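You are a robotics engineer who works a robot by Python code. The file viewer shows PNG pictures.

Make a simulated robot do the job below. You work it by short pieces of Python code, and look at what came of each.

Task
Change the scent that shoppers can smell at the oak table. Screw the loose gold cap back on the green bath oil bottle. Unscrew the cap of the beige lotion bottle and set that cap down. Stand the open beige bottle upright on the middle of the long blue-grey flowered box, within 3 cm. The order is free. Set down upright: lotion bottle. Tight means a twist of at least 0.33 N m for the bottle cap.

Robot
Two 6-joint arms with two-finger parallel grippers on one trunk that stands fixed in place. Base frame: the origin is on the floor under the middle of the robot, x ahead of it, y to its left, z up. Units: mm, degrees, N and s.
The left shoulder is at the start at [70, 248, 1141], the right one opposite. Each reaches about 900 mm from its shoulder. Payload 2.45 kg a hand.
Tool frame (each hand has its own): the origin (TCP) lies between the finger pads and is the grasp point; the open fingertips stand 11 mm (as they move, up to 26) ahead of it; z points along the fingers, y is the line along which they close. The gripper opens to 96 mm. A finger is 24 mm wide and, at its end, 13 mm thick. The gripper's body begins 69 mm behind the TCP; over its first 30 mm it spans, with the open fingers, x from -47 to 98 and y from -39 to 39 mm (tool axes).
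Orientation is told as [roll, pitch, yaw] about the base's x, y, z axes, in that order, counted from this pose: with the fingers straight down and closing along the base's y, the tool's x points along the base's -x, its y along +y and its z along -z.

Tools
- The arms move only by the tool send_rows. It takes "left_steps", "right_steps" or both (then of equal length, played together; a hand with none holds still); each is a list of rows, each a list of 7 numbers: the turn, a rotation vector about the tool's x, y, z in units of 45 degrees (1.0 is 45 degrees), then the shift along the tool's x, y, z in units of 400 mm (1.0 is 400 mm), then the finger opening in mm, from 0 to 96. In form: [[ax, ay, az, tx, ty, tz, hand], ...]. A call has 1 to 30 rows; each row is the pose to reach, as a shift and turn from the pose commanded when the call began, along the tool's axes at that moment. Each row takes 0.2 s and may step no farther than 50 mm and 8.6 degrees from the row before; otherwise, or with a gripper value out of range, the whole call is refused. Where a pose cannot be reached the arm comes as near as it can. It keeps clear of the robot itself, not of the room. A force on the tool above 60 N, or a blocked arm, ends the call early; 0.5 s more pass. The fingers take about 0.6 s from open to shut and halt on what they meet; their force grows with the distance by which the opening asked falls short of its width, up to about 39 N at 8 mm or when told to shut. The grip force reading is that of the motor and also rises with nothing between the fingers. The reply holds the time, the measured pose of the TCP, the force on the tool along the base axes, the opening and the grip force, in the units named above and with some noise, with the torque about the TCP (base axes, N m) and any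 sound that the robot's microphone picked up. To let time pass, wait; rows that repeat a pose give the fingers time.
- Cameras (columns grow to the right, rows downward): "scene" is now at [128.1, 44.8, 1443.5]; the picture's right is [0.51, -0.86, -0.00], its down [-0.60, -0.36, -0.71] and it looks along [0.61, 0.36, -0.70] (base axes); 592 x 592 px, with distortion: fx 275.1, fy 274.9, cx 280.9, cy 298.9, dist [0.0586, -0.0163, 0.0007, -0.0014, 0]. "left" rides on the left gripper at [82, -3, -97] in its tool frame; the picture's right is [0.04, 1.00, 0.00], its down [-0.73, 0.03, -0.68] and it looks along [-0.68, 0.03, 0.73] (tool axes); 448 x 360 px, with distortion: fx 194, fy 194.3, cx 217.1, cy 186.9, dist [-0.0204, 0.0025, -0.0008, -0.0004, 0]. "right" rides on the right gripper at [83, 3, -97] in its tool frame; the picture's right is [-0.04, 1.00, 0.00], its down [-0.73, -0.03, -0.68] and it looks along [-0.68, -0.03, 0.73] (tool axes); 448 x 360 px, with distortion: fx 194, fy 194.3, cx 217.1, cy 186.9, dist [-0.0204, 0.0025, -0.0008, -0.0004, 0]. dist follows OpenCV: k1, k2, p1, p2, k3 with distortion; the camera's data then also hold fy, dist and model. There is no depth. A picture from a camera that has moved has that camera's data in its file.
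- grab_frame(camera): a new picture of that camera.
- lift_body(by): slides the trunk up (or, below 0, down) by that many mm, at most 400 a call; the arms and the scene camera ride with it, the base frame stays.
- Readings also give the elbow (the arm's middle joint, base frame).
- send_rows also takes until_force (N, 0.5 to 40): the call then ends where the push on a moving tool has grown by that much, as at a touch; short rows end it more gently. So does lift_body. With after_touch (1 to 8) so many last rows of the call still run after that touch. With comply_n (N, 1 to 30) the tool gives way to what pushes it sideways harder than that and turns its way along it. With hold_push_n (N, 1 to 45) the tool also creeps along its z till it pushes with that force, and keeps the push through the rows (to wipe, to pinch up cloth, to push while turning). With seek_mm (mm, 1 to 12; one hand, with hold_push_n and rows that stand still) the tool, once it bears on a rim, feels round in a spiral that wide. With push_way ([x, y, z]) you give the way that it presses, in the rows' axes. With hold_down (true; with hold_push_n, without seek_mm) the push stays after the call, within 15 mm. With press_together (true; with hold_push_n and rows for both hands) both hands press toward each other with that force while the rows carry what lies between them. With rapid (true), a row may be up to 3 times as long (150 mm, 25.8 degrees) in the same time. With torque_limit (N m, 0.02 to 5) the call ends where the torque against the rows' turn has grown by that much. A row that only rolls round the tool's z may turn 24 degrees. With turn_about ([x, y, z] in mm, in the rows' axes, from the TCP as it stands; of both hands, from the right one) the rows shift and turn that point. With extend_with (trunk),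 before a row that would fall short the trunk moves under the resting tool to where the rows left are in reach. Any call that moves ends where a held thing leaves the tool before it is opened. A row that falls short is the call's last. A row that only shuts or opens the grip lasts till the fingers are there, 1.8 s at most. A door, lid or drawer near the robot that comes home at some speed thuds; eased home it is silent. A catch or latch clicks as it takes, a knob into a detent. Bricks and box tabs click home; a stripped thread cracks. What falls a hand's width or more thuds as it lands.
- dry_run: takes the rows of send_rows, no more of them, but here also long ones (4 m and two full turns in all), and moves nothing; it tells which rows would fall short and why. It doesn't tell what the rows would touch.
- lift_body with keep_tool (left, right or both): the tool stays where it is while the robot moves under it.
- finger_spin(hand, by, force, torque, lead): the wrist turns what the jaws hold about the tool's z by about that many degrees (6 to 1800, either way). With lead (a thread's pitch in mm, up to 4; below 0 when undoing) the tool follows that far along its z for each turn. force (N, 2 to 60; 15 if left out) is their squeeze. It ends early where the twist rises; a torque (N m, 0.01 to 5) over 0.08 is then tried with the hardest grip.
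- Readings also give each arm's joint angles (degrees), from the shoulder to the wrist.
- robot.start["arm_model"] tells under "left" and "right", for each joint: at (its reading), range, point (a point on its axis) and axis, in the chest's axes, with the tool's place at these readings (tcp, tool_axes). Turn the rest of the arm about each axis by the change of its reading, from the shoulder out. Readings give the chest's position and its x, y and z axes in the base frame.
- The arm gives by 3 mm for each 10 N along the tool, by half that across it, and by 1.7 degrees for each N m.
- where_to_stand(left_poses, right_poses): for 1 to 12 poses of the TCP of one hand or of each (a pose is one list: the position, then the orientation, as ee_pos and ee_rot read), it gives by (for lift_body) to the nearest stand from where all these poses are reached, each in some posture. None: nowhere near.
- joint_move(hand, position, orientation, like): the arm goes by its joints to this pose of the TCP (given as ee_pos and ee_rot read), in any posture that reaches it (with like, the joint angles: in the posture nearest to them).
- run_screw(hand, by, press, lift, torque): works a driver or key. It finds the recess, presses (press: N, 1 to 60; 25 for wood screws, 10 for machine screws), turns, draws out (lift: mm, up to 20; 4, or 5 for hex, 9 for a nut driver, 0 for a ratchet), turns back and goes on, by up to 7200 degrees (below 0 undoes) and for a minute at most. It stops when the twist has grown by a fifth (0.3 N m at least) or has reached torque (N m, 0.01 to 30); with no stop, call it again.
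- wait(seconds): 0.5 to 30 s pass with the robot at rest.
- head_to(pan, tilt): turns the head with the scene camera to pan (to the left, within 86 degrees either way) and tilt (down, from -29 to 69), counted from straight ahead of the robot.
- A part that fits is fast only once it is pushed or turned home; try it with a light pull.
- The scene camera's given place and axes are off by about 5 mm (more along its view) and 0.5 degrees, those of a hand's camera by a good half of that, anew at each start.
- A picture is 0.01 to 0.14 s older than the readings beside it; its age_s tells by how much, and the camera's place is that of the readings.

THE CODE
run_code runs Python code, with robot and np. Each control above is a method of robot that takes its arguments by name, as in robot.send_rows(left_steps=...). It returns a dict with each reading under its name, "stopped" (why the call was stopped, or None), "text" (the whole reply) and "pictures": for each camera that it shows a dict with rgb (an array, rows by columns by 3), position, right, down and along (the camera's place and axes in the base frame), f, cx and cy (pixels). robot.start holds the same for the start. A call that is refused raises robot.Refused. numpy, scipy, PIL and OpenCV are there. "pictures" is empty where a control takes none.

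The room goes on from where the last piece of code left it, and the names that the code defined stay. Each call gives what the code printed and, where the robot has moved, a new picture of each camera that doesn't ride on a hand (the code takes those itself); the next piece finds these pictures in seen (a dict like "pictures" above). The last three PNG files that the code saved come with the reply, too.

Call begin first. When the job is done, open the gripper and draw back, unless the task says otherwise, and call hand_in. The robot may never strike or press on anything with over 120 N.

Request:
begin()

```text
The code runs in /workdir/runs/start0.
time_s: 0.0
left_ee_pos: [448.8, 465.1, 1103.5]
left_ee_rot: [0.1, 0.0, 0.1]
left_ft_force: [0.6, 1.0, -0.5]
left_moment: [-0.01, -0.01, -0.02]
left_finger_gap: 95.8
left_gripper_force: 0.0
left_joint angles: [170.0, 42.7, 0.0, 106.4, -46.1, -68.1, 11.9]
left_elbow: [145.2, 501.5, 1402.2]
right_ee_pos: [680.0, -247.7, 1009.6]
right_ee_rot: [-0.1, 0.0, 0.0]
right_ft_force: [0.2, -0.2, -0.5]
right_moment: [0.01, -0.01, -0.01]
right_finger_gap: 95.7
right_gripper_force: 0.1
right_joint angles: [127.2, 0.0, 0.0, 66.3, 0.0, -60.8, 0.0]
right_elbow: [387.0, -248.3, 1341.2]
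trunk travel left (down, up): [-625.0, 215.0]
chest position: [4.4, 1.9, 1140.4]
chest axes: [[1.0, 0.0, -0.0038], [0.0, 1.0, -0.0012], [0.0038, 0.0012, 1.0]]
head pan, tilt: [30.6, 44.2]
at 0 s; pictures: scene
```

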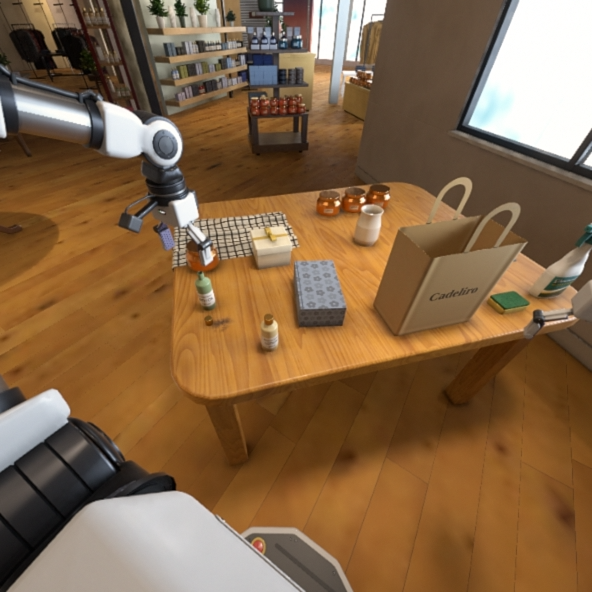

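```python
import numpy as np, cv2, json
from PIL import Image
print(robot.start.keys())
print(robot.start['arm_model'])
print(robot.start['text'])
p=robot.start['pictures']['scene']
print({k:v for k,v in p.items() if k!='rgb'})
im=Image.fromarray(p['rgb']).crop((150,190,390,410)).resize((1200,1100),Image.BICUBIC); im.save('s.png')
for c in ['left','right']:
    r=robot.grab_frame(camera=c)
    q=r['pictures'][c]
    print({k:v for k,v in q.items() if k!='rgb'})
    Image.fromarray(q['rgb']).resize((896,720),Image.BICUBIC).save(c+'.png')
```

```text
dict_keys(['stopped', 'text', 'time_s', 'left_ee_pos', 'left_ee_rot', 'left_ft_force', 'left_moment', 'left_finger_gap', 'left_gripper_force', 'left_joint angles', 'left_elbow', 'right_ee_pos', 'right_ee_rot', 'right_ft_force', 'right_moment', 'right_finger_gap', 'right_gripper_force', 'right_joint angles', 'right_elbow', 'trunk travel left (down, up)', 'chest position', 'chest axes', 'head pan, tilt', 'pictures', 'arm_model'])
{'left': {'at': [170.04, 42.72, 0.0, 106.39, -46.06, -68.12, 11.87], 'range': [[-66.0, 170.0], [-23.0, 147.0], [0.0, 0.0], [2.0, 144.0], [-164.0, 164.0], [-115.0, 115.0], [-172.0, 172.0]], 'point': [[65.7, 174.6, 0.7], [65.7, 246.9, 0.8], [79.7, 323.3, 82.5], [143.0, 501.5, 267.9], [246.0, 502.6, 251.5], [438.6, 462.2, 173.8], [439.0, 462.3, 118.8]], 'axis': [[0.0, -1.0, -0.0012], [-0.9856, -0.0002, 0.1693], [0.0, 0.0, 0.0], [-0.1149, 0.7354, -0.6678], [-0.9104, 0.191, 0.3669], [-0.2064, -0.9785, -0.0029], [-0.0067, -0.0015, 1.0]], 'slides': [False, False, False, False, False, False, False], 'tcp': [440.0, 462.5, -32.8], 'tool_axes': [[-1.0, 0.0007, -0.0067], [0.0007, 1.0, 0.0016], [0.0067, 0.0015, -1.0]]}, 'right': {'at': [127.22, 0.03, 0.0, 66.28, -0.01, -60.78, -0.02], 'range': [[-66.0, 170.0], [-23.0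, 147.0], [0.0, 0.0], [2.0, 144.0], [-164.0, 164.0], [-115.0, 115.0], [-172.0, 172.0]], 'point': [[65.7, -177.3, 0.3], [65.7, -249.6, 0.2], [155.2, -249.7, 68.7], [382.9, -250.0, 204.0], [485.1, -250.1, 183.1], [670.5, -250.0, 81.0], [670.8, -249.9, 26.0]], 'axis': [[0.0, -1.0, -0.0012], [0.6078, 0.001, -0.7941], [0.0, 0.0, 0.0], [0.0004, 1.0, 0.0015], [0.8759, 0.0004, -0.4826], [-0.0003, -1.0, -0.0014], [0.0065, 0.0014, -1.0]], 'slides': [False, False, False, False, False, False, False], 'tcp': [671.8, -249.7, -125.6], 'tool_axes': [[-1.0, 0.0, -0.0065], [0.0, 1.0, 0.0014], [0.0065, 0.0014, -1.0]]}}
time_s: 0.0
left_ee_pos: [448.8, 465.1, 1103.5]
left_ee_rot: [0.1, 0.0, 0.1]
left_ft_force: [0.6, 1.0, -0.5]
left_moment: [-0.01, -0.01, -0.02]
left_finger_gap: 95.8
left_gripper_force: 0.0
left_joint angles: [170.0, 42.7, 0.0, 106.4, -46.1, -68.1, 11.9]
left_elbow: [145.2, 501.5, 1402.2]
right_ee_pos: [680.0, -247.7, 1009.6]
right_ee_rot: [-0.1, 0.0, 0.0]
right_ft_force: [0.2, -0.2, -0.5]
right_moment: [0.01, -0.01, -0.01]
right_finger_gap: 95.7
right_gripper_force: 0.1
right_joint angles: [127.2, 0.0, 0.0, 66.3, 0.0, -60.8, 0.0]
right_elbow: [387.0, -248.3, 1341.2]
trunk travel left (down, up): [-625.0, 215.0]
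chest position: [4.4, 1.9, 1140.4]
chest axes: [[1.0, 0.0, -0.0038], [0.0, 1.0, -0.0012], [0.0038, 0.0012, 1.0]]
head pan, tilt: [30.6, 44.2]
{'position': array([ 128.1,   44.8, 1443.5]), 'right': array([ 0.5096, -0.8604, -0.0009]), 'down': array([-0.6028, -0.3563, -0.7139]), 'along': array([ 0.6139,  0.3643, -0.7002]), 'f': 275.1, 'cx': 280.9, 'cy': 298.9, 'fy': 274.9, 'dist': array([ 0.0586, -0.0163,  0.0007, -0.0014,  0.    ]), 'model': 'radial', 'age_s': 0.114}
{'position': array([ 367.1,  461.8, 1200.8]), 'right': array([-0.0397,  0.9992, -0.0013]), 'down': array([0.734 , 0.03  , 0.6785]), 'along': array([ 0.678 ,  0.026 , -0.7346]), 'f': 194.0, 'cx': 217.1, 'cy': 186.9, 'fy': 194.3, 'dist': array([-0.0204,  0.0025, -0.0008, -0.0004,  0.    ]), 'model': 'radial', 'age_s': 0.118}
{'position': array([ 596.1, -243.2, 1107.2]), 'right': array([ 0.0397,  0.9992, -0.0011]), 'down': array([ 0.7348, -0.0285,  0.6777]), 'along': array([ 0.6771, -0.0277, -0.7354]), 'f': 194.0, 'cx': 217.1, 'cy': 186.9, 'fy': 194.3, 'dist': array([-0.0204,  0.0025, -0.0008, -0.0004,  0.    ]), 'model': 'radial', 'age_s': 0.124}
at 0 s; pictures: s.png, left.png, right.png
```

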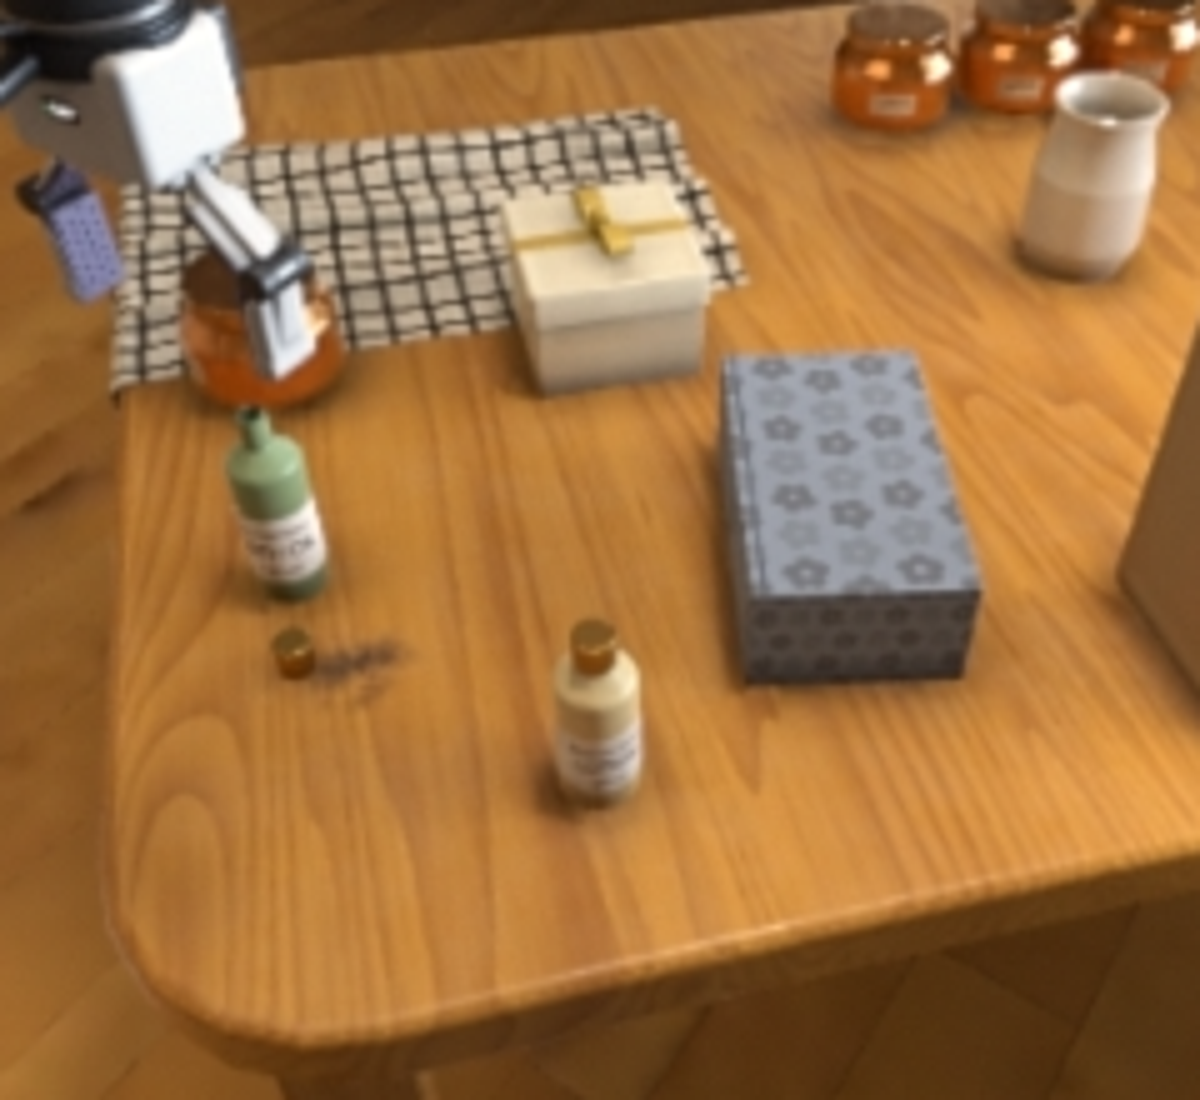

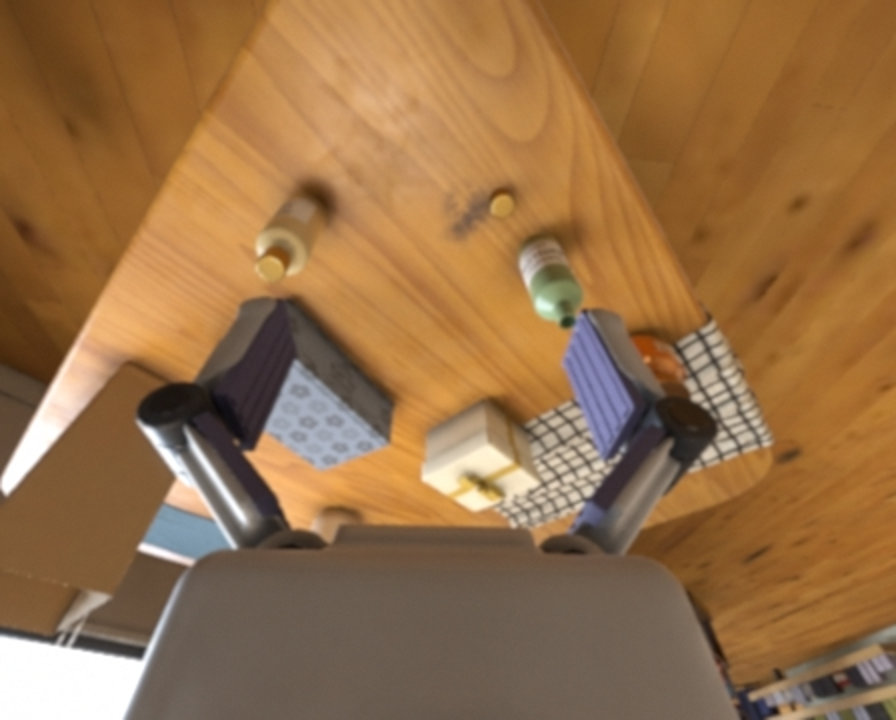

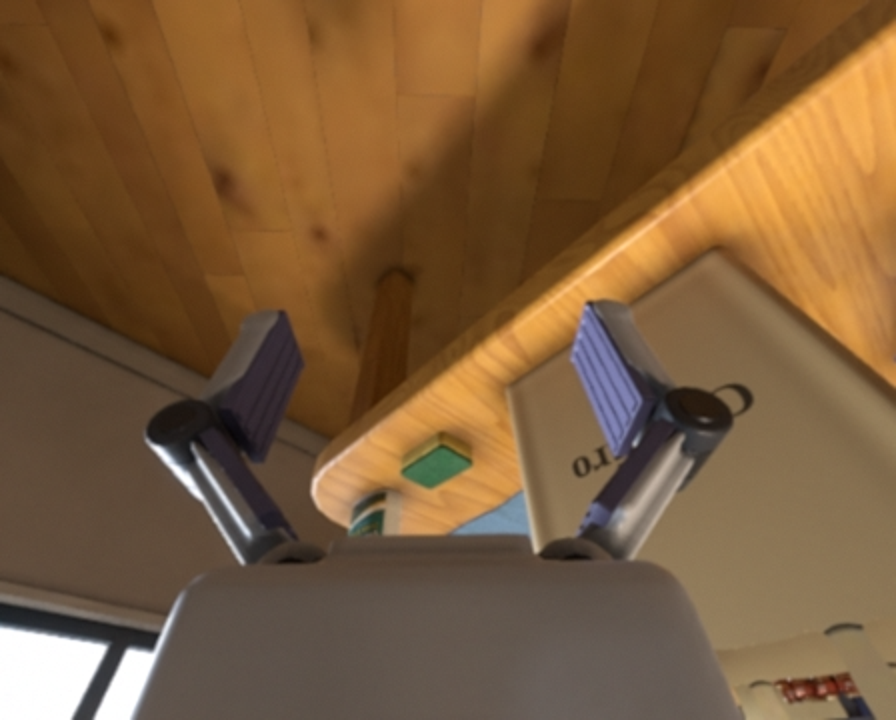

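```python
from scipy.spatial.transform import Rotation as Rot
from PIL import ImageDraw
def Kof(p): return np.array([[p['f'],0,p['cx']],[0,p.get('fy',p['f']),p['cy']],[0,0,1.]])
def Rof(p): return np.array([p['right'],p['down'],p['along']],float)
def ray(p,u,v):
    n=cv2.undistortPoints(np.array([[[u,v]]],float),Kof(p),np.array(p['dist'],float))[0,0]
    d=Rof(p).T@np.array([n[0],n[1],1.]); return np.array(p['position'],float),d/np.linalg.norm(d)
def proj(p,X):
    X=np.atleast_2d(np.array(X,float))
    c=(Rof(p)@(X-np.array(p['position'])).T).T
    uv,_=cv2.projectPoints(c,np.zeros(3),np.zeros(3),Kof(p),np.array(p['dist'],float))
    return uv[:,0,:]
def tri(obs):
    A=np.zeros((3,3));b=np.zeros(3);rs=[]
    for p,u,v in obs:
        o,d=ray(p,u,v);M=np.eye(3)-np.outer(d,d);A+=M;b+=M@o;rs.append((o,M))
    X=np.linalg.solve(A,b)
    return X,[round(float(np.linalg.norm(M@(X-o))),1) for o,M in rs]
def onz(p,u,v,z):
    o,d=ray(p,u,v);return o+d*(z-o[2])/d[2]
def crop(p,box,s,name,marks=None,grid=None):
    im=Image.fromarray(p['rgb']).crop(box).resize((int((box[2]-box[0])*s),int((box[3]-box[1])*s)),Image.BICUBIC)
    d=ImageDraw.Draw(im)
    if marks is not None:
        for u,v in marks:
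            x=(u+0.5-box[0])*s;y=(v+0.5-box[1])*s
            d.ellipse((x-1.5,y-1.5,x+1.5,y+1.5),fill=(255,0,0))
    if grid:
        for u in range((box[0]//grid+1)*grid,box[2],grid):
            x=(u+0.5-box[0])*s; d.line((x,0,x,8),fill=(0,255,255)); d.text((x+2,8),str(u),fill=(0,255,255))
        for v in range((box[1]//grid+1)*grid,box[3],grid):
            y=(v+0.5-box[1])*s; d.line((0,y,8,y),fill=(0,255,255)); d.text((10,y-5),str(v),fill=(0,255,255))
    if name: im.save(name)
    return im
S0=robot.start['pictures']['scene']
L0=robot.grab_frame(camera='left')['pictures']['left']
def sc(x,y): return (150+x/5-0.5,190+y/5-0.5)
def lc(x,y): return (x/2-0.5,y/2-0.5)
pts={'beigecap':((593,637),(271,267)),'greenmouth':((250,414),(567,322)),'cap':((292,643),(502,205)),
'box_fl':((725,355),(389,442)),'box_fr':((915,350),(322,468)),'gift':((535,302),(489,432))}
for k,(a,b) in pts.items():
    print(k,tri([(S0,*sc(*a)),(L0,*lc(*b))]))
```

```text
beigecap (array([532.29507082, 325.4925296 , 892.99779221]), [1.4, 1.4])
greenmouth (array([559.79862849, 584.73222887, 920.08616873]), [1.0, 1.0])
cap (array([504.87649853, 534.19384558, 796.38634999]), [1.0, 1.0])
box_fl (array([839.42317173, 411.24695994, 846.77058644]), [4.6, 4.6])
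box_fr (array([919.45803173, 297.96938251, 842.42552955]), [4.8, 4.8])
gift (array([810.20043138, 557.00865134, 852.77084738]), [9.5, 9.5])
at 0 s; pictures: none, as the robot has not moved
```

```python
R0=np.diag([-1.,1,-1])
def e2R(e): return Rot.from_euler('xyz',e,degrees=True).as_matrix()@R0
def R2e(R): return Rot.from_matrix(R@R0).as_euler('xyz',degrees=True)
last={'r':robot.start}
def upd(r):
    last['r']=r; return r
def state():
    return upd(robot.grab_frame(camera='scene'))
r=robot.grab_frame(camera='scene'); print(r.keys())
for nm,(u,v) in {'corner':(205,403),'leftedge':(172,360),'leftedge2':(174,270),'front':(345,368),'front2':(450,350),'bagcorner':(400,335),'bagcorner2':(374,305),'bag3':(467,321),'boxb1':(299,326),'boxb2':(342,325)}.items():
    print(nm,onz(S0,u,v,778).round())
def side(az,tilt,up=True):
    # tool z heading az (deg), pitched down by tilt; camera (tool x) up or down
    a=np.radians(az);t=np.radians(tilt)
    z=np.array([np.cos(a)*np.cos(t),np.sin(a)*np.cos(t),-np.sin(t)])
    x=np.array([np.cos(a)*np.sin(t),np.sin(a)*np.sin(t),np.cos(t)])
    if not up: x=-x
    return np.column_stack([x,np.cross(z,x),z])
for az in [30,45,60,75,90]:
  for up in [True,False]:
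    R=side(az,5,up)
    w=robot.where_to_stand(right_poses=[[532,325,835,*R2e(R)]])
    print(az,up,R2e(R).round(),w['text'])
```

```text
dict_keys(['stopped', 'text', 'taken', 'pictures'])
corner [300. 365. 778.]
leftedge [348. 528. 778.]
leftedge2 [640. 824. 778.]
front [568. 102. 778.]
front2 [ 778. -131.  778.]
bagcorner [761.   2. 778.]
bagcorner2 [846. 107. 778.]
bag3 [ 924. -161.  778.]
boxb1 [636. 280. 778.]
boxb2 [709. 166. 778.]
30 True [   0.   85. -150.] by: None
30 False [ -0. -85.  30.] by: None
45 True [  -0.   85. -135.] by: None
45 False [  0. -85.  45.] by: None
60 True [   0.   85. -120.] by: None
60 False [  0. -85.  60.] by: None
75 True [   0.   85. -105.] by: None
75 False [ -0. -85.  75.] by: None
90 True [  0.  85. -90.] by: None
90 False [ -0. -85.  90.] by: None
at 0 s; pictures: scene
```

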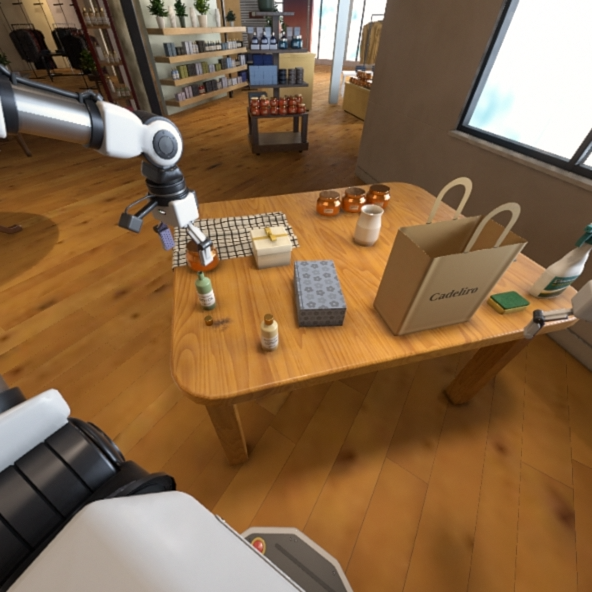

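```python
from scipy.optimize import least_squares
AM=robot.start['arm_model']
CH=np.array(robot.start['chest position']);CA=np.array(robot.start['chest axes'])
def fk(h,q,dz=0,allp=False):
    m=AM[h];R=np.eye(3);t=np.zeros(3);P=[]
    for i in range(7):
        a=np.array(m['axis'][i]);p=np.array(m['point'][i])
        P.append(R@p+t)
        if np.linalg.norm(a)<0.5: continue
        Ri=Rot.from_rotvec(a/np.linalg.norm(a)*np.radians(q[i]-m['at'][i])).as_matrix()
        t=t+R@(p-Ri@p);R=R@Ri
    pos=R@np.array(m['tcp'])+t;Rt=R@np.array(m['tool_axes']).T
    o=CH+[0,0,dz]
    if allp: return [CA.T@p+o for p in P]+[CA.T@pos+o]
    return CA.T@pos+o,CA.T@Rt
print(fk('left',AM['left']['at']),fk('right',AM['right']['at']))
IDX=[0,1,3,4,5,6]
def ik(h,pos,R,dz=0,q0=None,n=8,seed=0):
    rg=np.array(AM[h]['range'])[IDX];rs=np.random.RandomState(seed);sol=[]
    def full(x):
        q=np.zeros(7);q[IDX]=x;return q
    def f(x):
        p,Rr=fk(h,full(x),dz)
        return np.r_[p-pos,200*Rot.from_matrix(Rr@R.T).as_rotvec()]
    for k in range(n):
        x0=np.clip(np.array(q0)[IDX],rg[:,0]+.01,rg[:,1]-.01) if (k==0 and q0 is not None) else rs.uniform(rg[:,0],rg[:,1])
        s=least_squares(f,x0,bounds=(rg[:,0],rg[:,1]),max_nfev=40)
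        e=np.linalg.norm(s.fun)
        if not any(np.abs(full(s.x)-q).max()<3 for _,q in sol): sol.append((round(e,1),full(s.x).round(1)))
    return sorted(sol,key=lambda a:a[0])
import time
t0=time.time()
for P in [(532,325),(500,220),(470,230),(550,150),(450,100),(400,300)]:
    for az in [60,90]:
        for tilt in [5,30]:
            R=side(az,tilt,True)
            w=robot.where_to_stand(right_poses=[[*P,835,*R2e(R)]])
            print(P,az,tilt,w['text'])
print(time.time()-t0)
```

```text
(array([ 444.27536,  464.36064, 1105.373  ]), array([[-1.00002546e+00,  7.06080000e-04,  2.90000000e-03],
       [ 6.91960000e-04,  1.00000192e+00,  3.00000000e-04],
       [-2.90084000e-03,  3.97340000e-04, -1.00002726e+00]])) (array([ 675.72272, -247.95072, 1012.5468 ]), array([[-1.00002470e+00,  5.32000000e-06,  2.70000000e-03],
       [-7.80000000e-06,  1.00000168e+00,  2.00000000e-04],
       [-2.70000000e-03,  2.00000000e-04, -1.00002638e+00]]))
(532, 325) 60 5 by: None
(532, 325) 60 30 by: None
(532, 325) 90 5 by: None
(532, 325) 90 30 by: None
(500, 220) 60 5 by: None
(500, 220) 60 30 by: None
(500, 220) 90 5 by: None
(500, 220) 90 30 by: None
(470, 230) 60 5 by: None
(470, 230) 60 30 by: None
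(470, 230) 90 5 by: None
(470, 230) 90 30 by: None
(550, 150) 60 5 by: 200.0
(550, 150) 60 30 by: None
(550, 150) 90 5 by: 0.0
(550, 150) 90 30 by: None
(450, 100) 60 5 by: 200.0
(450, 100) 60 30 by: None
(450, 100) 90 5 by: 0.0
(450, 100) 90 30 by: 200.0
(400, 300) 60 5 by: None
(400, 300) 60 30 by: None
(400, 300) 90 5 by: None
(400, 300) 90 30 by: None
3.174816846847534
at 0 s; pictures: scene
```

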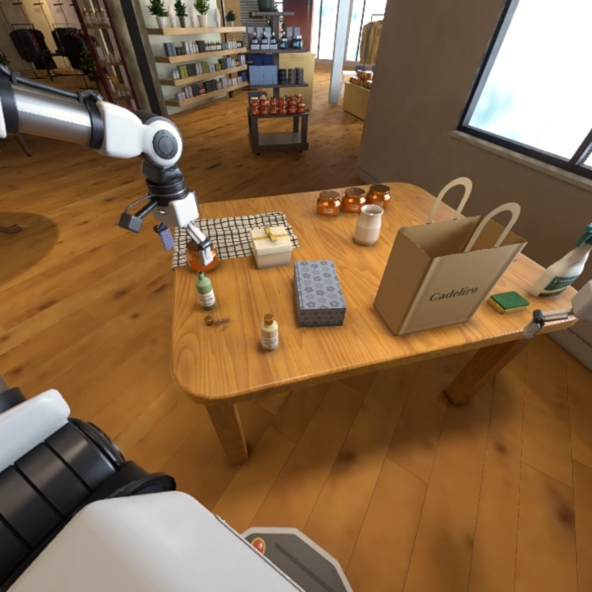

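```python
t0=time.time()
for P in [(560,170),(580,160),(600,150),(600,180),(560,200),(620,130),(530,220)]:
    out=[]
    for az in [60,75,90,105]:
        for tilt in [0,10]:
            R=side(az,tilt,True)
            w=robot.where_to_stand(right_poses=[[*P,845,*R2e(R)]],left_poses=[[*P,900,0,0,0],[*P,1000,0,0,0]])
            out.append(f"{az}/{tilt}:{w['text'][4:]}")
    print(P,out)
print(time.time()-t0)
for dz in [-150,0,150]:
    print(dz,ik('right',np.array([580,160,845]),side(90,0),dz)[:3])
    print(dz,ik('left',np.array([580,160,900]),e2R([0,0,0]),dz)[:3])
```

```text
solution.py:74: UserWarning: Gimbal lock detected. Setting third angle to zero since it is not possible to uniquely determine all angles.
(560, 170) ['60/0:None', '60/10:None', '75/0:100.0', '75/10:None', '90/0:0.0', '90/10:100.0', '105/0:None', '105/10:0.0']
(580, 160) ['60/0:None', '60/10:None', '75/0:100.0', '75/10:100.0', '90/0:0.0', '90/10:0.0', '105/0:-100.0', '105/10:-100.0']
(600, 150) ['60/0:100.0', '60/10:None', '75/0:0.0', '75/10:100.0', '90/0:-100.0', '90/10:-100.0', '105/0:-100.0', '105/10:-100.0']
(600, 180) ['60/0:None', '60/10:None', '75/0:None', '75/10:100.0', '90/0:0.0', '90/10:0.0', '105/0:-200.0', '105/10:-100.0']
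(560, 200) ['60/0:None', '60/10:None', '75/0:None', '75/10:None', '90/0:None', '90/10:100.0', '105/0:None', '105/10:None']
(620, 130) ['60/0:100.0', '60/10:100.0', '75/0:-100.0', '75/10:0.0', '90/0:-100.0', '90/10:-100.0', '105/0:-200.0', '105/10:-100.0']
(530, 220) ['60/0:None', '60/10:None', '75/0:None', '75/10:None', '90/0:None', '90/10:None', '105/0:None', '105/10:None']
8.720365524291992
-150 [(np.float64(19.0), array([110.3, -23. ,   0. ,  75.9, 110.6, -86.6,  33.5])), (np.float64(373.2), array([170. , 147. ,   0. , 141.5, -84.3, -46.4, 135.9])), (np.float64(685.0), array([ -66. ,  147. ,    0. ,    2. , -114.2, -115. ,  103.9]))]
-150 [(np.float64(0.0), array([ 1.437e+02, -1.270e+01,  0.000e+00,  9.030e+01,  1.270e+01,
       -5.340e+01, -1.000e-01])), (np.float64(142.6), array([139.9, -11.3,   0. ,  86.2, 164. ,  55.7, 172. ])), (np.float64(473.8), array([ -66. ,  147. ,    0. ,  144. ,  -26.5, -115. ,  138.6]))]
0 [(np.float64(0.0), array([ 89.4, -21.4,   0. ,  61.6, 109. , -80. ,  26.1])), (np.float64(46.1), array([  60.9,  -18.1,    0. ,    2. ,  -89.5,   81.3, -121.2])), (np.float64(383.0), array([170. , 147. ,   0. , 132.3,  97. ,  55. , -53.8]))]
0 [(np.float64(0.0), array([128.4, -13.2,   0. ,  93.3,  14.2, -35.2,  -1.3])), (np.float64(134.6), array([129.3,  -6.1,   0. , 101.9, 164. ,  19.6, 172. ])), (np.float64(540.3), array([ -66. ,  147. ,    0. ,    2. ,  164. , -115. ,  -36.8]))]
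150 [(np.float64(11.8), array([  53.8,  -16.8,    0. ,   10.4,  -86.6,   71.1, -137.2])), (np.float64(11.9), array([ 53.8, -16.8,   0. ,  10.4,  93.4, -71.1,  42.8])), (np.float64(422.1), array([170. , 147. ,   0. , 121.6,  97.7,  62.2, -64.6]))]
150 [(np.float64(0.0), array([108.8, -11.8,   0. ,  85.2,   9.5, -23.5,   2.5])), (np.float64(97.3), array([ 72.2,  -9.4,   0. ,   2. ,  -3. , -90.5,   9.9])), (np.float64(123.6), array([109.2,  -6.4,   0. ,  91.9, 164. ,  10.8, 172. ]))]
at 0 s; pictures: scene
```

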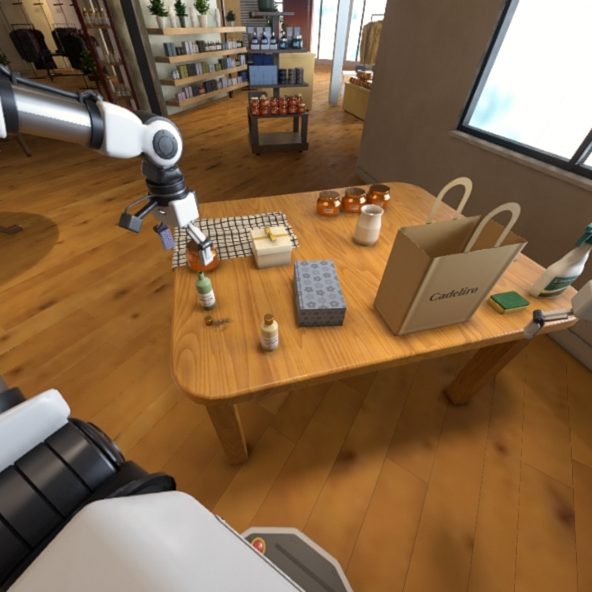

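```python
import warnings; warnings.filterwarnings('ignore')
CMD={h:(np.array(robot.start[h+'_ee_pos'],float),e2R(robot.start[h+'_ee_rot'])) for h in ['left','right']}
GR={'left':96,'right':96}
def meas(h,r=None):
    r=r or last['r']; return np.array(r[h+'_ee_pos'],float),e2R(r[h+'_ee_rot'])
def show(r,hs=('left','right')):
    print('t',r['time_s'],'stopped:',r['stopped'])
    for h in hs:
        print(' ',h,r[h+'_ee_pos'],r[h+'_ee_rot'],'F',r[h+'_ft_force'],'M',r[h+'_moment'],'gap',r[h+'_finger_gap'],'gf',r[h+'_gripper_force'],'q',r[h+'_joint angles'])
    for l in r['text'].split('\n'):
        if not l.startswith(('time_s','left_','right_','trunk','chest','head')): print('  #',l)
def mkrows(p0,Rs,p1,R1,g,smm=30,sdeg=6,ease=True):
    d=Rs.T@(np.array(p1,float)-p0); rv=Rot.from_matrix(Rs.T@R1).as_rotvec(degrees=True)
    k=1.5 if ease else 1
    n=max(1,int(np.ceil(k*np.linalg.norm(d)/smm)),int(np.ceil(k*np.linalg.norm(rv)/sdeg)))
    rows=[]
    for i in range(1,n+1):
        s=i/n
        if ease: s=s*s*(3-2*s)
        rows.append([*(rv*s/45),*(d*s/400),g])
    return rows
def go(h,p=None,R=None,g=None,smm=35,sdeg=7,ease=True,quiet=False,check=True,hold=0,**kw):
    p0,Rs=CMD[h]
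    p=p0 if p is None else np.array(p,float); R=Rs if R is None else R
    if g is not None: GR[h]=g
    rows=mkrows(p0,Rs,p,R,GR[h],smm,sdeg,ease)
    if len(rows)+hold>30:
        pm=(p0+p)/2; Rm=Rs@Rot.from_rotvec(Rot.from_matrix(Rs.T@R).as_rotvec()/2).as_matrix()
        r=go(h,pm,Rm,None,smm,sdeg,ease,True,check,0,**kw)
        if r['stopped']: return r
        return go(h,p,R,None,smm,sdeg,ease,quiet,check,hold,**kw)
    rows+= [rows[-1]]*hold
    r=upd(robot.send_rows(**{h+'_steps':[list(map(float,x)) for x in rows]},**kw))
    if r['stopped']: CMD[h]=meas(h,r); show(r,(h,))
    else:
        CMD[h]=(p,R)
        if not quiet: show(r,(h,))
    return r
def dry(h,p,R=None):
    p0,Rs=CMD[h]; R=Rs if R is None else R
    rows=mkrows(p0,Rs,p,R,GR[h],50,8,False)
    if len(rows)>30: rows=[rows[int(i)] for i in np.linspace(0,len(rows)-1,30)]
    r=robot.dry_run(**{h+'_steps':[list(map(float,x)) for x in rows]}); print(r['text']); return r
def pic(c):
    return robot.grab_frame(camera=c)['pictures'][c]
def down(yaw): return e2R([0,0,yaw])
V={}
dry('left',[540,560,1030],down(0))
r=go('left',[540,560,1030],down(0)); V['a']=pic('left')
r=go('left',[520,440,1000],down(0)); V['b']=pic('left')
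r=go('left',[560,325,1000],down(0)); V['c']=pic('left')
for k in 'abc': crop(V[k],(0,0,448,290),2.5,k+'.png',grid=20)
```

```text
every row is in reach
t 2.6 stopped: None
  left [538.6, 559.4, 1029.9] [0.0, 0.1, 0.0] F [-1.2, -0.5, 0.3] M [-0.01, -0.01, 0.03] gap 95.8 gf 0.0 q [146.7, 42.5, 0.0, 80.4, -38.9, -63.8, -7.3]
  # left joints allow a turn about the tool's z of: [160.0, -180.0]
t 4.3 stopped: None
  left [518.8, 439.1, 1000.1] [0.1, 0.1, 0.1] F [-0.7, 0.7, -0.3] M [-0.02, -0.02, 0.02] gap 95.8 gf 0.0 q [148.6, 33.2, 0.0, 100.9, -37.9, -49.6, 7.8]
  # left joints allow a turn about the tool's z of: [180.0, -160.0]
t 6.6 stopped: None
  left [558.9, 323.7, 1001.6] [0.0, 0.1, 0.1] F [-0.3, 0.0, 0.3] M [-0.01, 0.02, -0.01] gap 95.8 gf 0.2 q [142.9, 12.3, 0.0, 99.4, -14.1, -43.6, 2.8]
  # left joints allow a turn about the tool's z of: [170.0, -170.0]
at 7 s; pictures: scene, a.png, b.png, c.png
```

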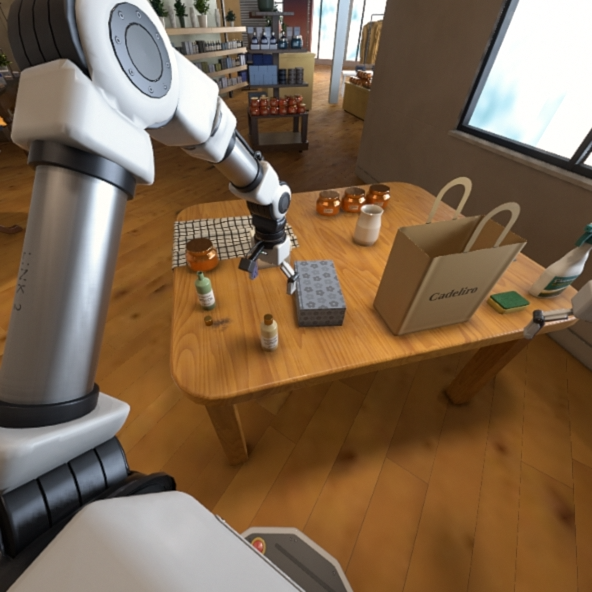

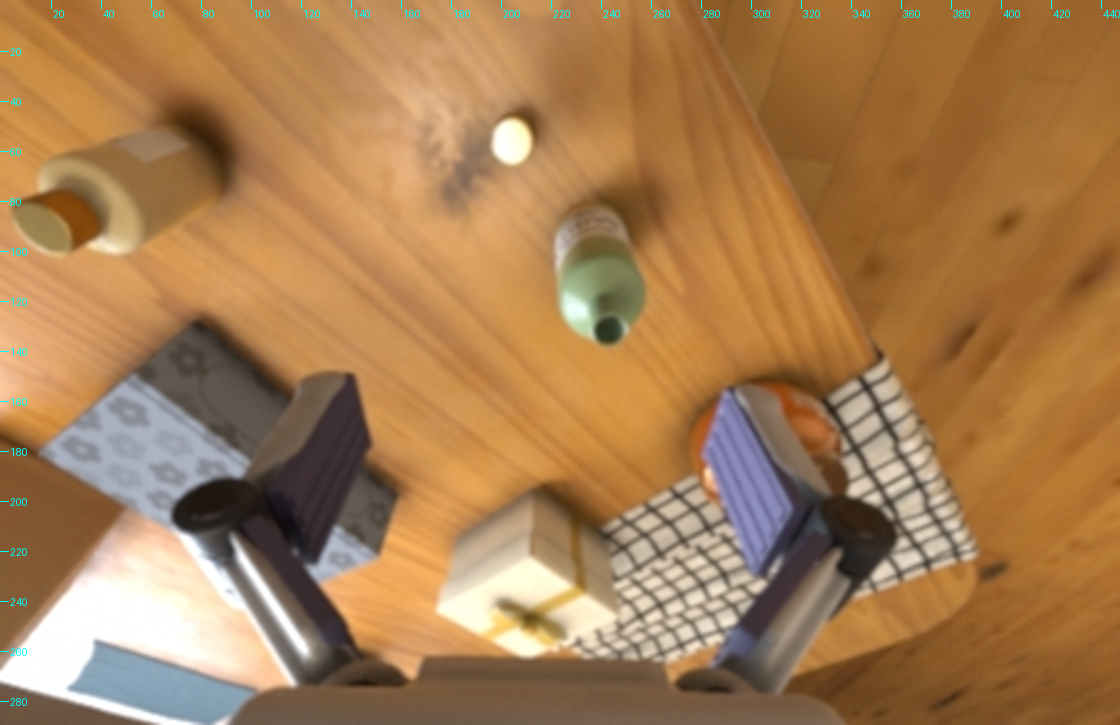

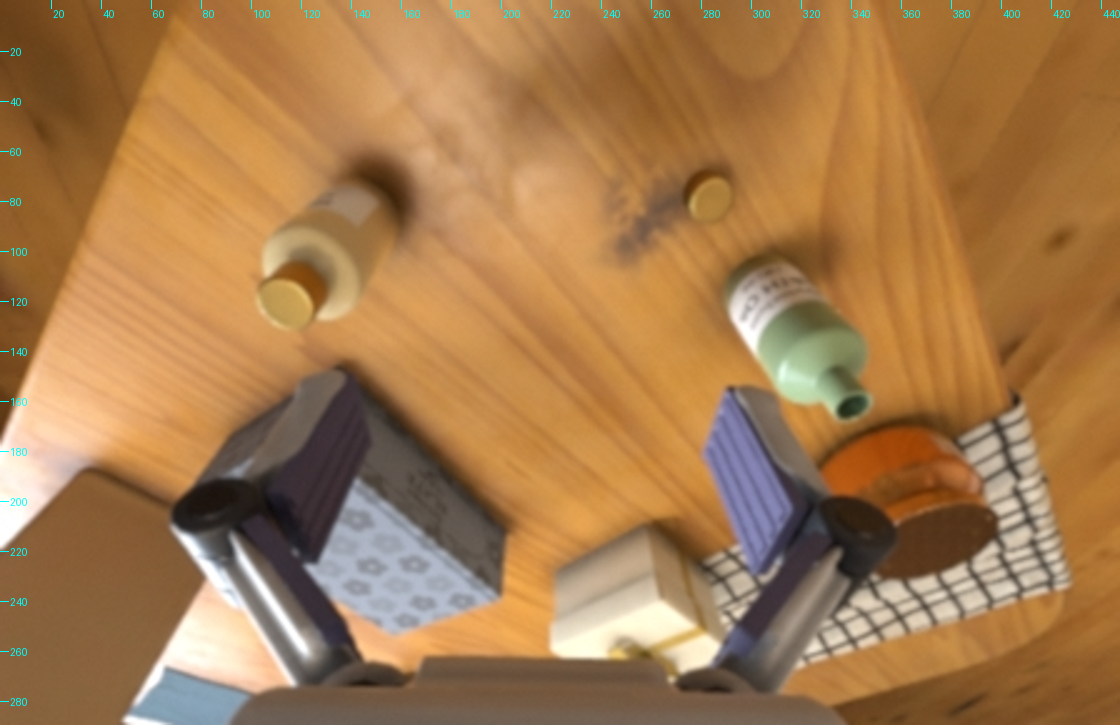

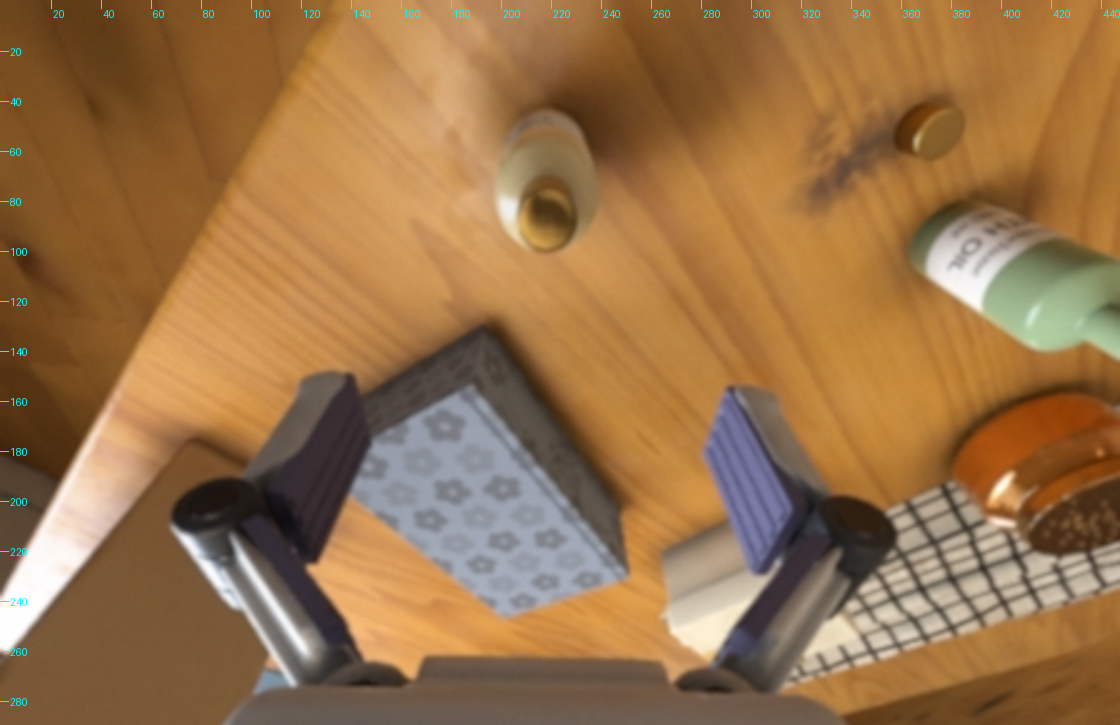

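```python
def c25(x,y): return (x/2.5-0.5,y/2.5-0.5)
def T(**k): 
    X,e=tri([(V[n],*c25(*xy)) for n,xy in k.items()]); return X.round(1),e
print('beige cap top',T(a=(43,228),b=(286,304),c=(547,221)))
print('green mouth',T(a=(609,330),b=(852,404)))
print('cap top',T(a=(512,141),b=(710,200),c=(939,133)))
print('box bottom near-left',T(a=(199,322),c=(487,326)))
print('box top far-left',T(a=(380,553),b=(501,595),c=(629,575)))
print('box top far-right',T(b=(392,634),c=(507,618)))
print('box top near-left',T(a=(131,374),c=(471,385)))
print('stain',T(a=(452,197),b=(628,247),c=(820,192)))
# table height by photo-consistency
def warp(p,z,xs,ys):
    X,Y=np.meshgrid(xs,ys);uv=proj(p,np.c_[X.ravel(),Y.ravel(),np.full(X.size,z)]).astype(np.float32)
    g=cv2.cvtColor(p['rgb'],cv2.COLOR_RGB2GRAY).astype(np.float32)
    w=cv2.remap(g,uv[:,0].reshape(X.shape),uv[:,1].reshape(X.shape),cv2.INTER_LINEAR)
    return w-cv2.GaussianBlur(w,(0,0),6)
xs=np.arange(460,620,1.);ys=np.arange(400,510,1.)
for z in range(766,790,2):
    a,b,c=[warp(V[k],z,xs,ys) for k in 'abc']
    print(z,[round(np.corrcoef(i.ravel(),j.ravel())[0,1],3) for i,j in [(a,b),(b,c),(a,c)]])
```

```text
beige cap top (array([535.3, 323.3, 888.2]), [1.0, 1.4, 0.4])
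green mouth (array([569.4, 593.5, 902.4]), [1.3, 1.3])
cap top (array([510.1, 538.3, 780.5]), [0.7, 0.9, 0.3])
box bottom near-left (array([644.5, 284. , 764.2]), [0.8, 0.8])
box top far-left (array([843.3, 411.4, 838.6]), [0.7, 1.4, 0.8])
box top far-right (array([897.9, 300.7, 852.1]), [1.4, 1.4])
box top near-left (array([642.5, 281.6, 846.3]), [0.6, 0.6])
stain (array([546.8, 496.5, 758.5]), [1.8, 1.9, 0.3])
766 [np.float64(0.722), np.float64(0.162), np.float64(0.167)]
768 [np.float64(0.69), np.float64(0.109), np.float64(0.08)]
770 [np.float64(0.647), np.float64(0.063), np.float64(0.013)]
772 [np.float64(0.598), np.float64(0.026), np.float64(-0.033)]
774 [np.float64(0.544), np.float64(-0.0), np.float64(-0.061)]
776 [np.float64(0.486), np.float64(-0.017), np.float64(-0.073)]
778 [np.float64(0.425), np.float64(-0.026), np.float64(-0.077)]
780 [np.float64(0.362), np.float64(-0.027), np.float64(-0.075)]
782 [np.float64(0.298), np.float64(-0.024), np.float64(-0.071)]
784 [np.float64(0.232), np.float64(-0.017), np.float64(-0.065)]
786 [np.float64(0.167), np.float64(-0.008), np.float64(-0.053)]
788 [np.float64(0.104), np.float64(0.002), np.float64(-0.037)]
at 7 s; pictures: none, as the robot has not moved
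```

```python
def pic(c):
    r=upd(robot.wait(seconds=0.5))
    p=robot.grab_frame(camera=c)['pictures'][c]
    if c!='scene': p['ee']=meas(c,r)
    return p
for k,(P,yaw) in {'d':([520,400,990],50),'e':([500,440,990],100),'f':([520,450,1010],-50),'g':([500,440,990],-100),'h':([520,440,980],0)}.items():
    r=go('left',P,down(yaw),smm=45,sdeg=8,quiet=True); V[k]=pic('left')
    print(k,V[k]['ee'][0],R2e(V[k]['ee'][1]).round(1))
def sheet(ims,name,cols=2):
    w,h=ims[0].size;rows=(len(ims)+cols-1)//cols
    S=Image.new('RGB',(w*cols,h*rows))
    for i,m in enumerate(ims): S.paste(m,((i%cols)*w,(i//cols)*h))
    S.save(name)
sheet([crop(V[k],(0,0,448,280),1.4,None) for k in 'defg'],'a.png')
```

```text
d [517.7 399.6 990.4] [-0.1 -0.1 49.8]
e [498.4 437.1 990.5] [ 0.1  0.3 99.9]
f [ 518.3  449.1 1009.8] [ -0.3  -0.3 -50. ]
g [499.1 438.4 990.9] [   0.    -0.2 -100.2]
h [518.7 437.3 980.4] [-0.1  0.   0. ]
at 27 s; pictures: scene, a.png
```

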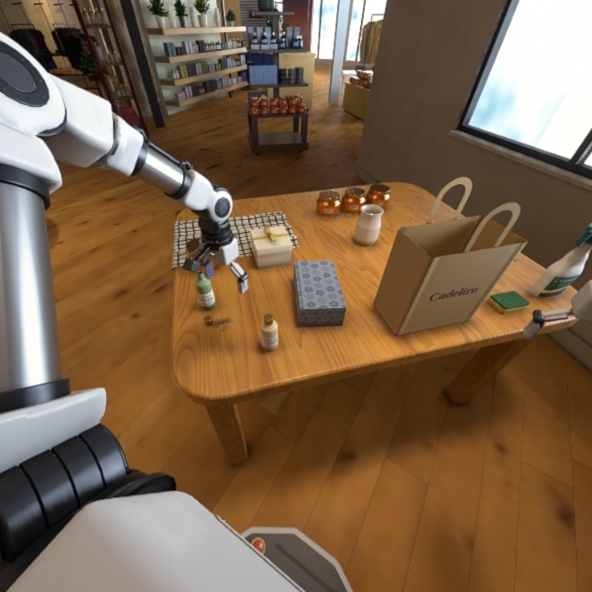

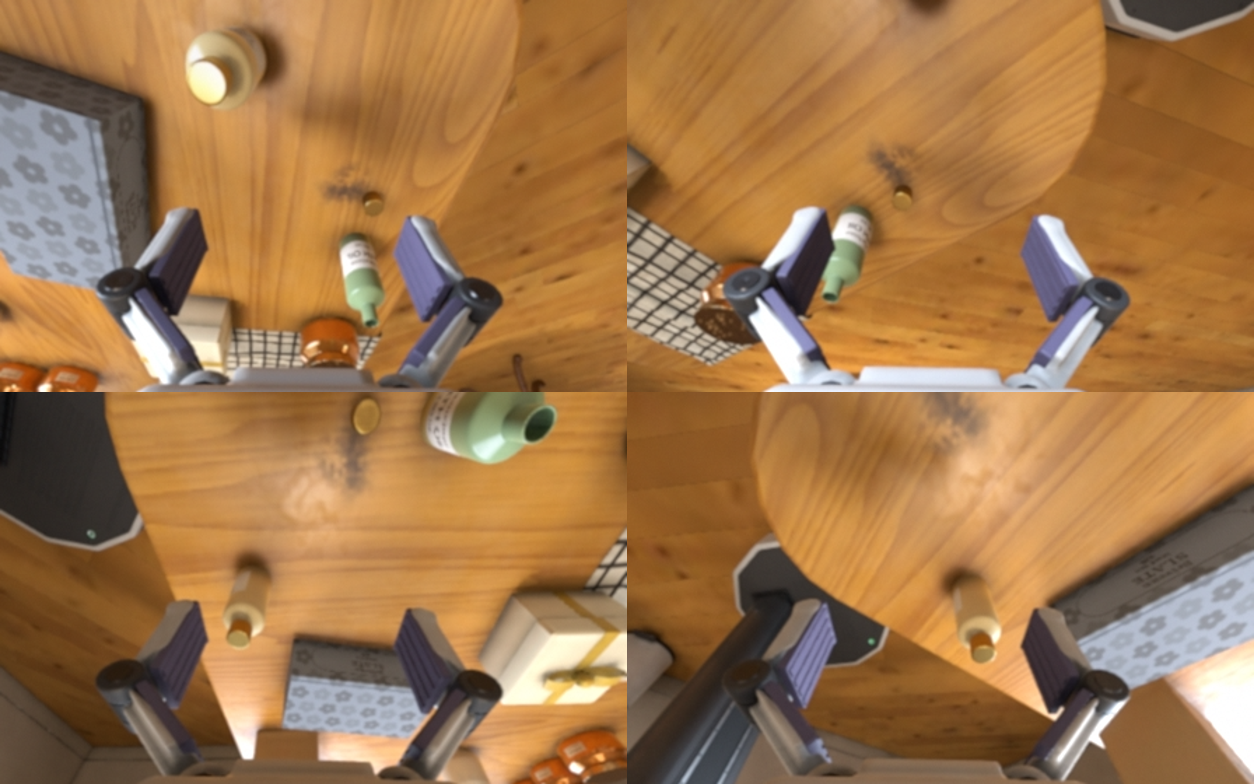

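```python
print([ (k,V[k]['position'],) for k in V])
def corr(p,x):
    # x: shift (camera axes, mm), rot (deg)
    q=dict(p);R=Rof(p);R2=Rot.from_rotvec(x[3:6],degrees=True).as_matrix().T@R
    q['position']=np.array(p['position'])+R.T@x[:3];q['right'],q['down'],q['along']=R2
    return q
xs=np.arange(360,720,1.);ys=np.arange(200,660,1.)
def ortho(p,z):
    X,Y=np.meshgrid(xs,ys);P=np.c_[X.ravel(),Y.ravel(),np.full(X.size,z)]
    uv=proj(p,P).astype(np.float32)
    fr=((P-p['position'])@np.array(p['along'])>30).reshape(X.shape)
    u=uv[:,0].reshape(X.shape);v=uv[:,1].reshape(X.shape)
    w=cv2.remap(p['rgb'],u,v,cv2.INTER_CUBIC)
    m=fr&(u>3)&(u<444)&(v>3)&((v<145)|((u>152)&(u<275)&(v<255)))
    return w,m
O={k:ortho(V[k],760) for k in V}
sheet([Image.fromarray((O[k][0]*O[k][1][...,None]).astype(np.uint8)) for k in V],'a.png',4)
```

```text
[('a', array([ 458. ,  556.4, 1129.2])), ('b', array([ 437.1,  436.3, 1097.9])), ('c', array([ 477.5,  320.1, 1098.3])), ('d', array([ 468.6,  333.6, 1087.6])), ('e', array([ 516.1,  357.7, 1087.8])), ('f', array([ 463.3,  508.5, 1107.9])), ('g', array([ 511.2,  520.8, 1088.2])), ('h', array([ 437. ,  435.4, 1079.3]))]
at 27 s; pictures: a.png
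```

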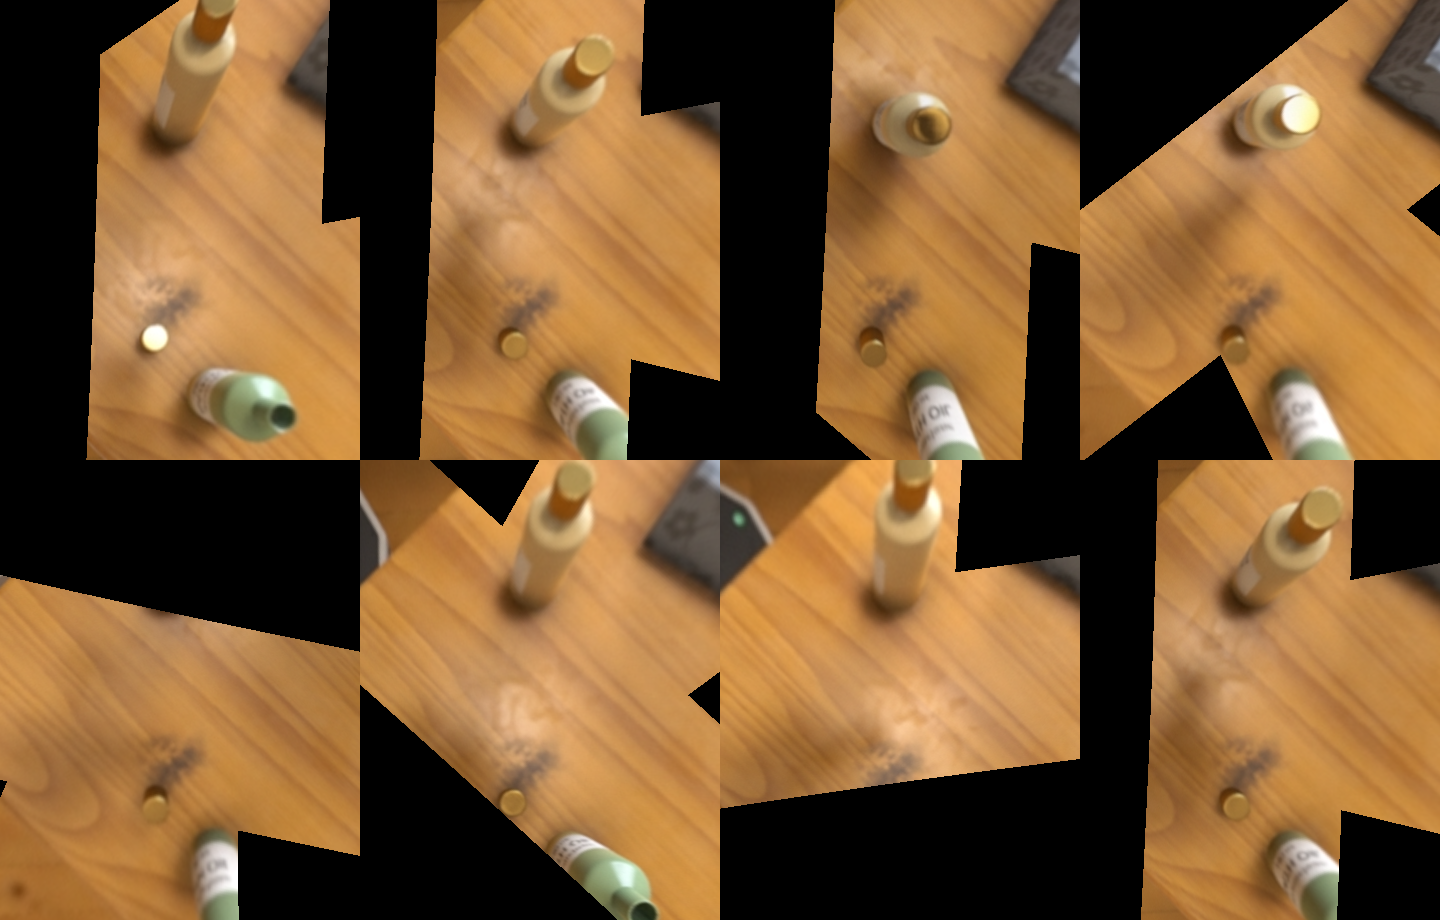

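```python
PT={'B':np.array([535.3,323.3,888.2]),'G':np.array([569.4,593.5,902.4]),'C':np.array([510.1,538.3,780.5])}
RAD={'B':13.5,'G':9,'C':12}
def circ(c,r,n=24):
    a=np.linspace(0,2*np.pi,n,endpoint=False);return np.array(c)+np.c_[r*np.cos(a),r*np.sin(a),0*a]
def orthoc(p,c,half=25,s=5):
    g=(np.arange(2*half*s)+0.5)/s-half
    X,Y=np.meshgrid(c[0]+g,c[1]+g);uv=proj(p,np.c_[X.ravel(),Y.ravel(),np.full(X.size,c[2])]).astype(np.float32)
    return cv2.remap(p['rgb'],uv[:,0].reshape(X.shape),uv[:,1].reshape(X.shape),cv2.INTER_CUBIC)
def ortho_im(p,c,r,half=22,s=4,label=''):
    im=Image.fromarray(orthoc(p,c,half,s));d=ImageDraw.Draw(im)
    for rr in np.atleast_1d(r):
        for q in circ([0,0,0],rr,24):
            x=(q[0]+half)*s-0.5;y=(q[1]+half)*s-0.5;d.ellipse((x-.8,y-.8,x+.8,y+.8),fill=(255,0,0))
    d.point((half*s,half*s),fill=(255,0,0));d.text((2,2),label,fill=(0,255,255))
    return im
sheet([ortho_im(V[k],PT[n],RAD[n],label=k+n) for n in PT for k in V],'a.png',8)
```

```text
at 27 s; pictures: a.png
```

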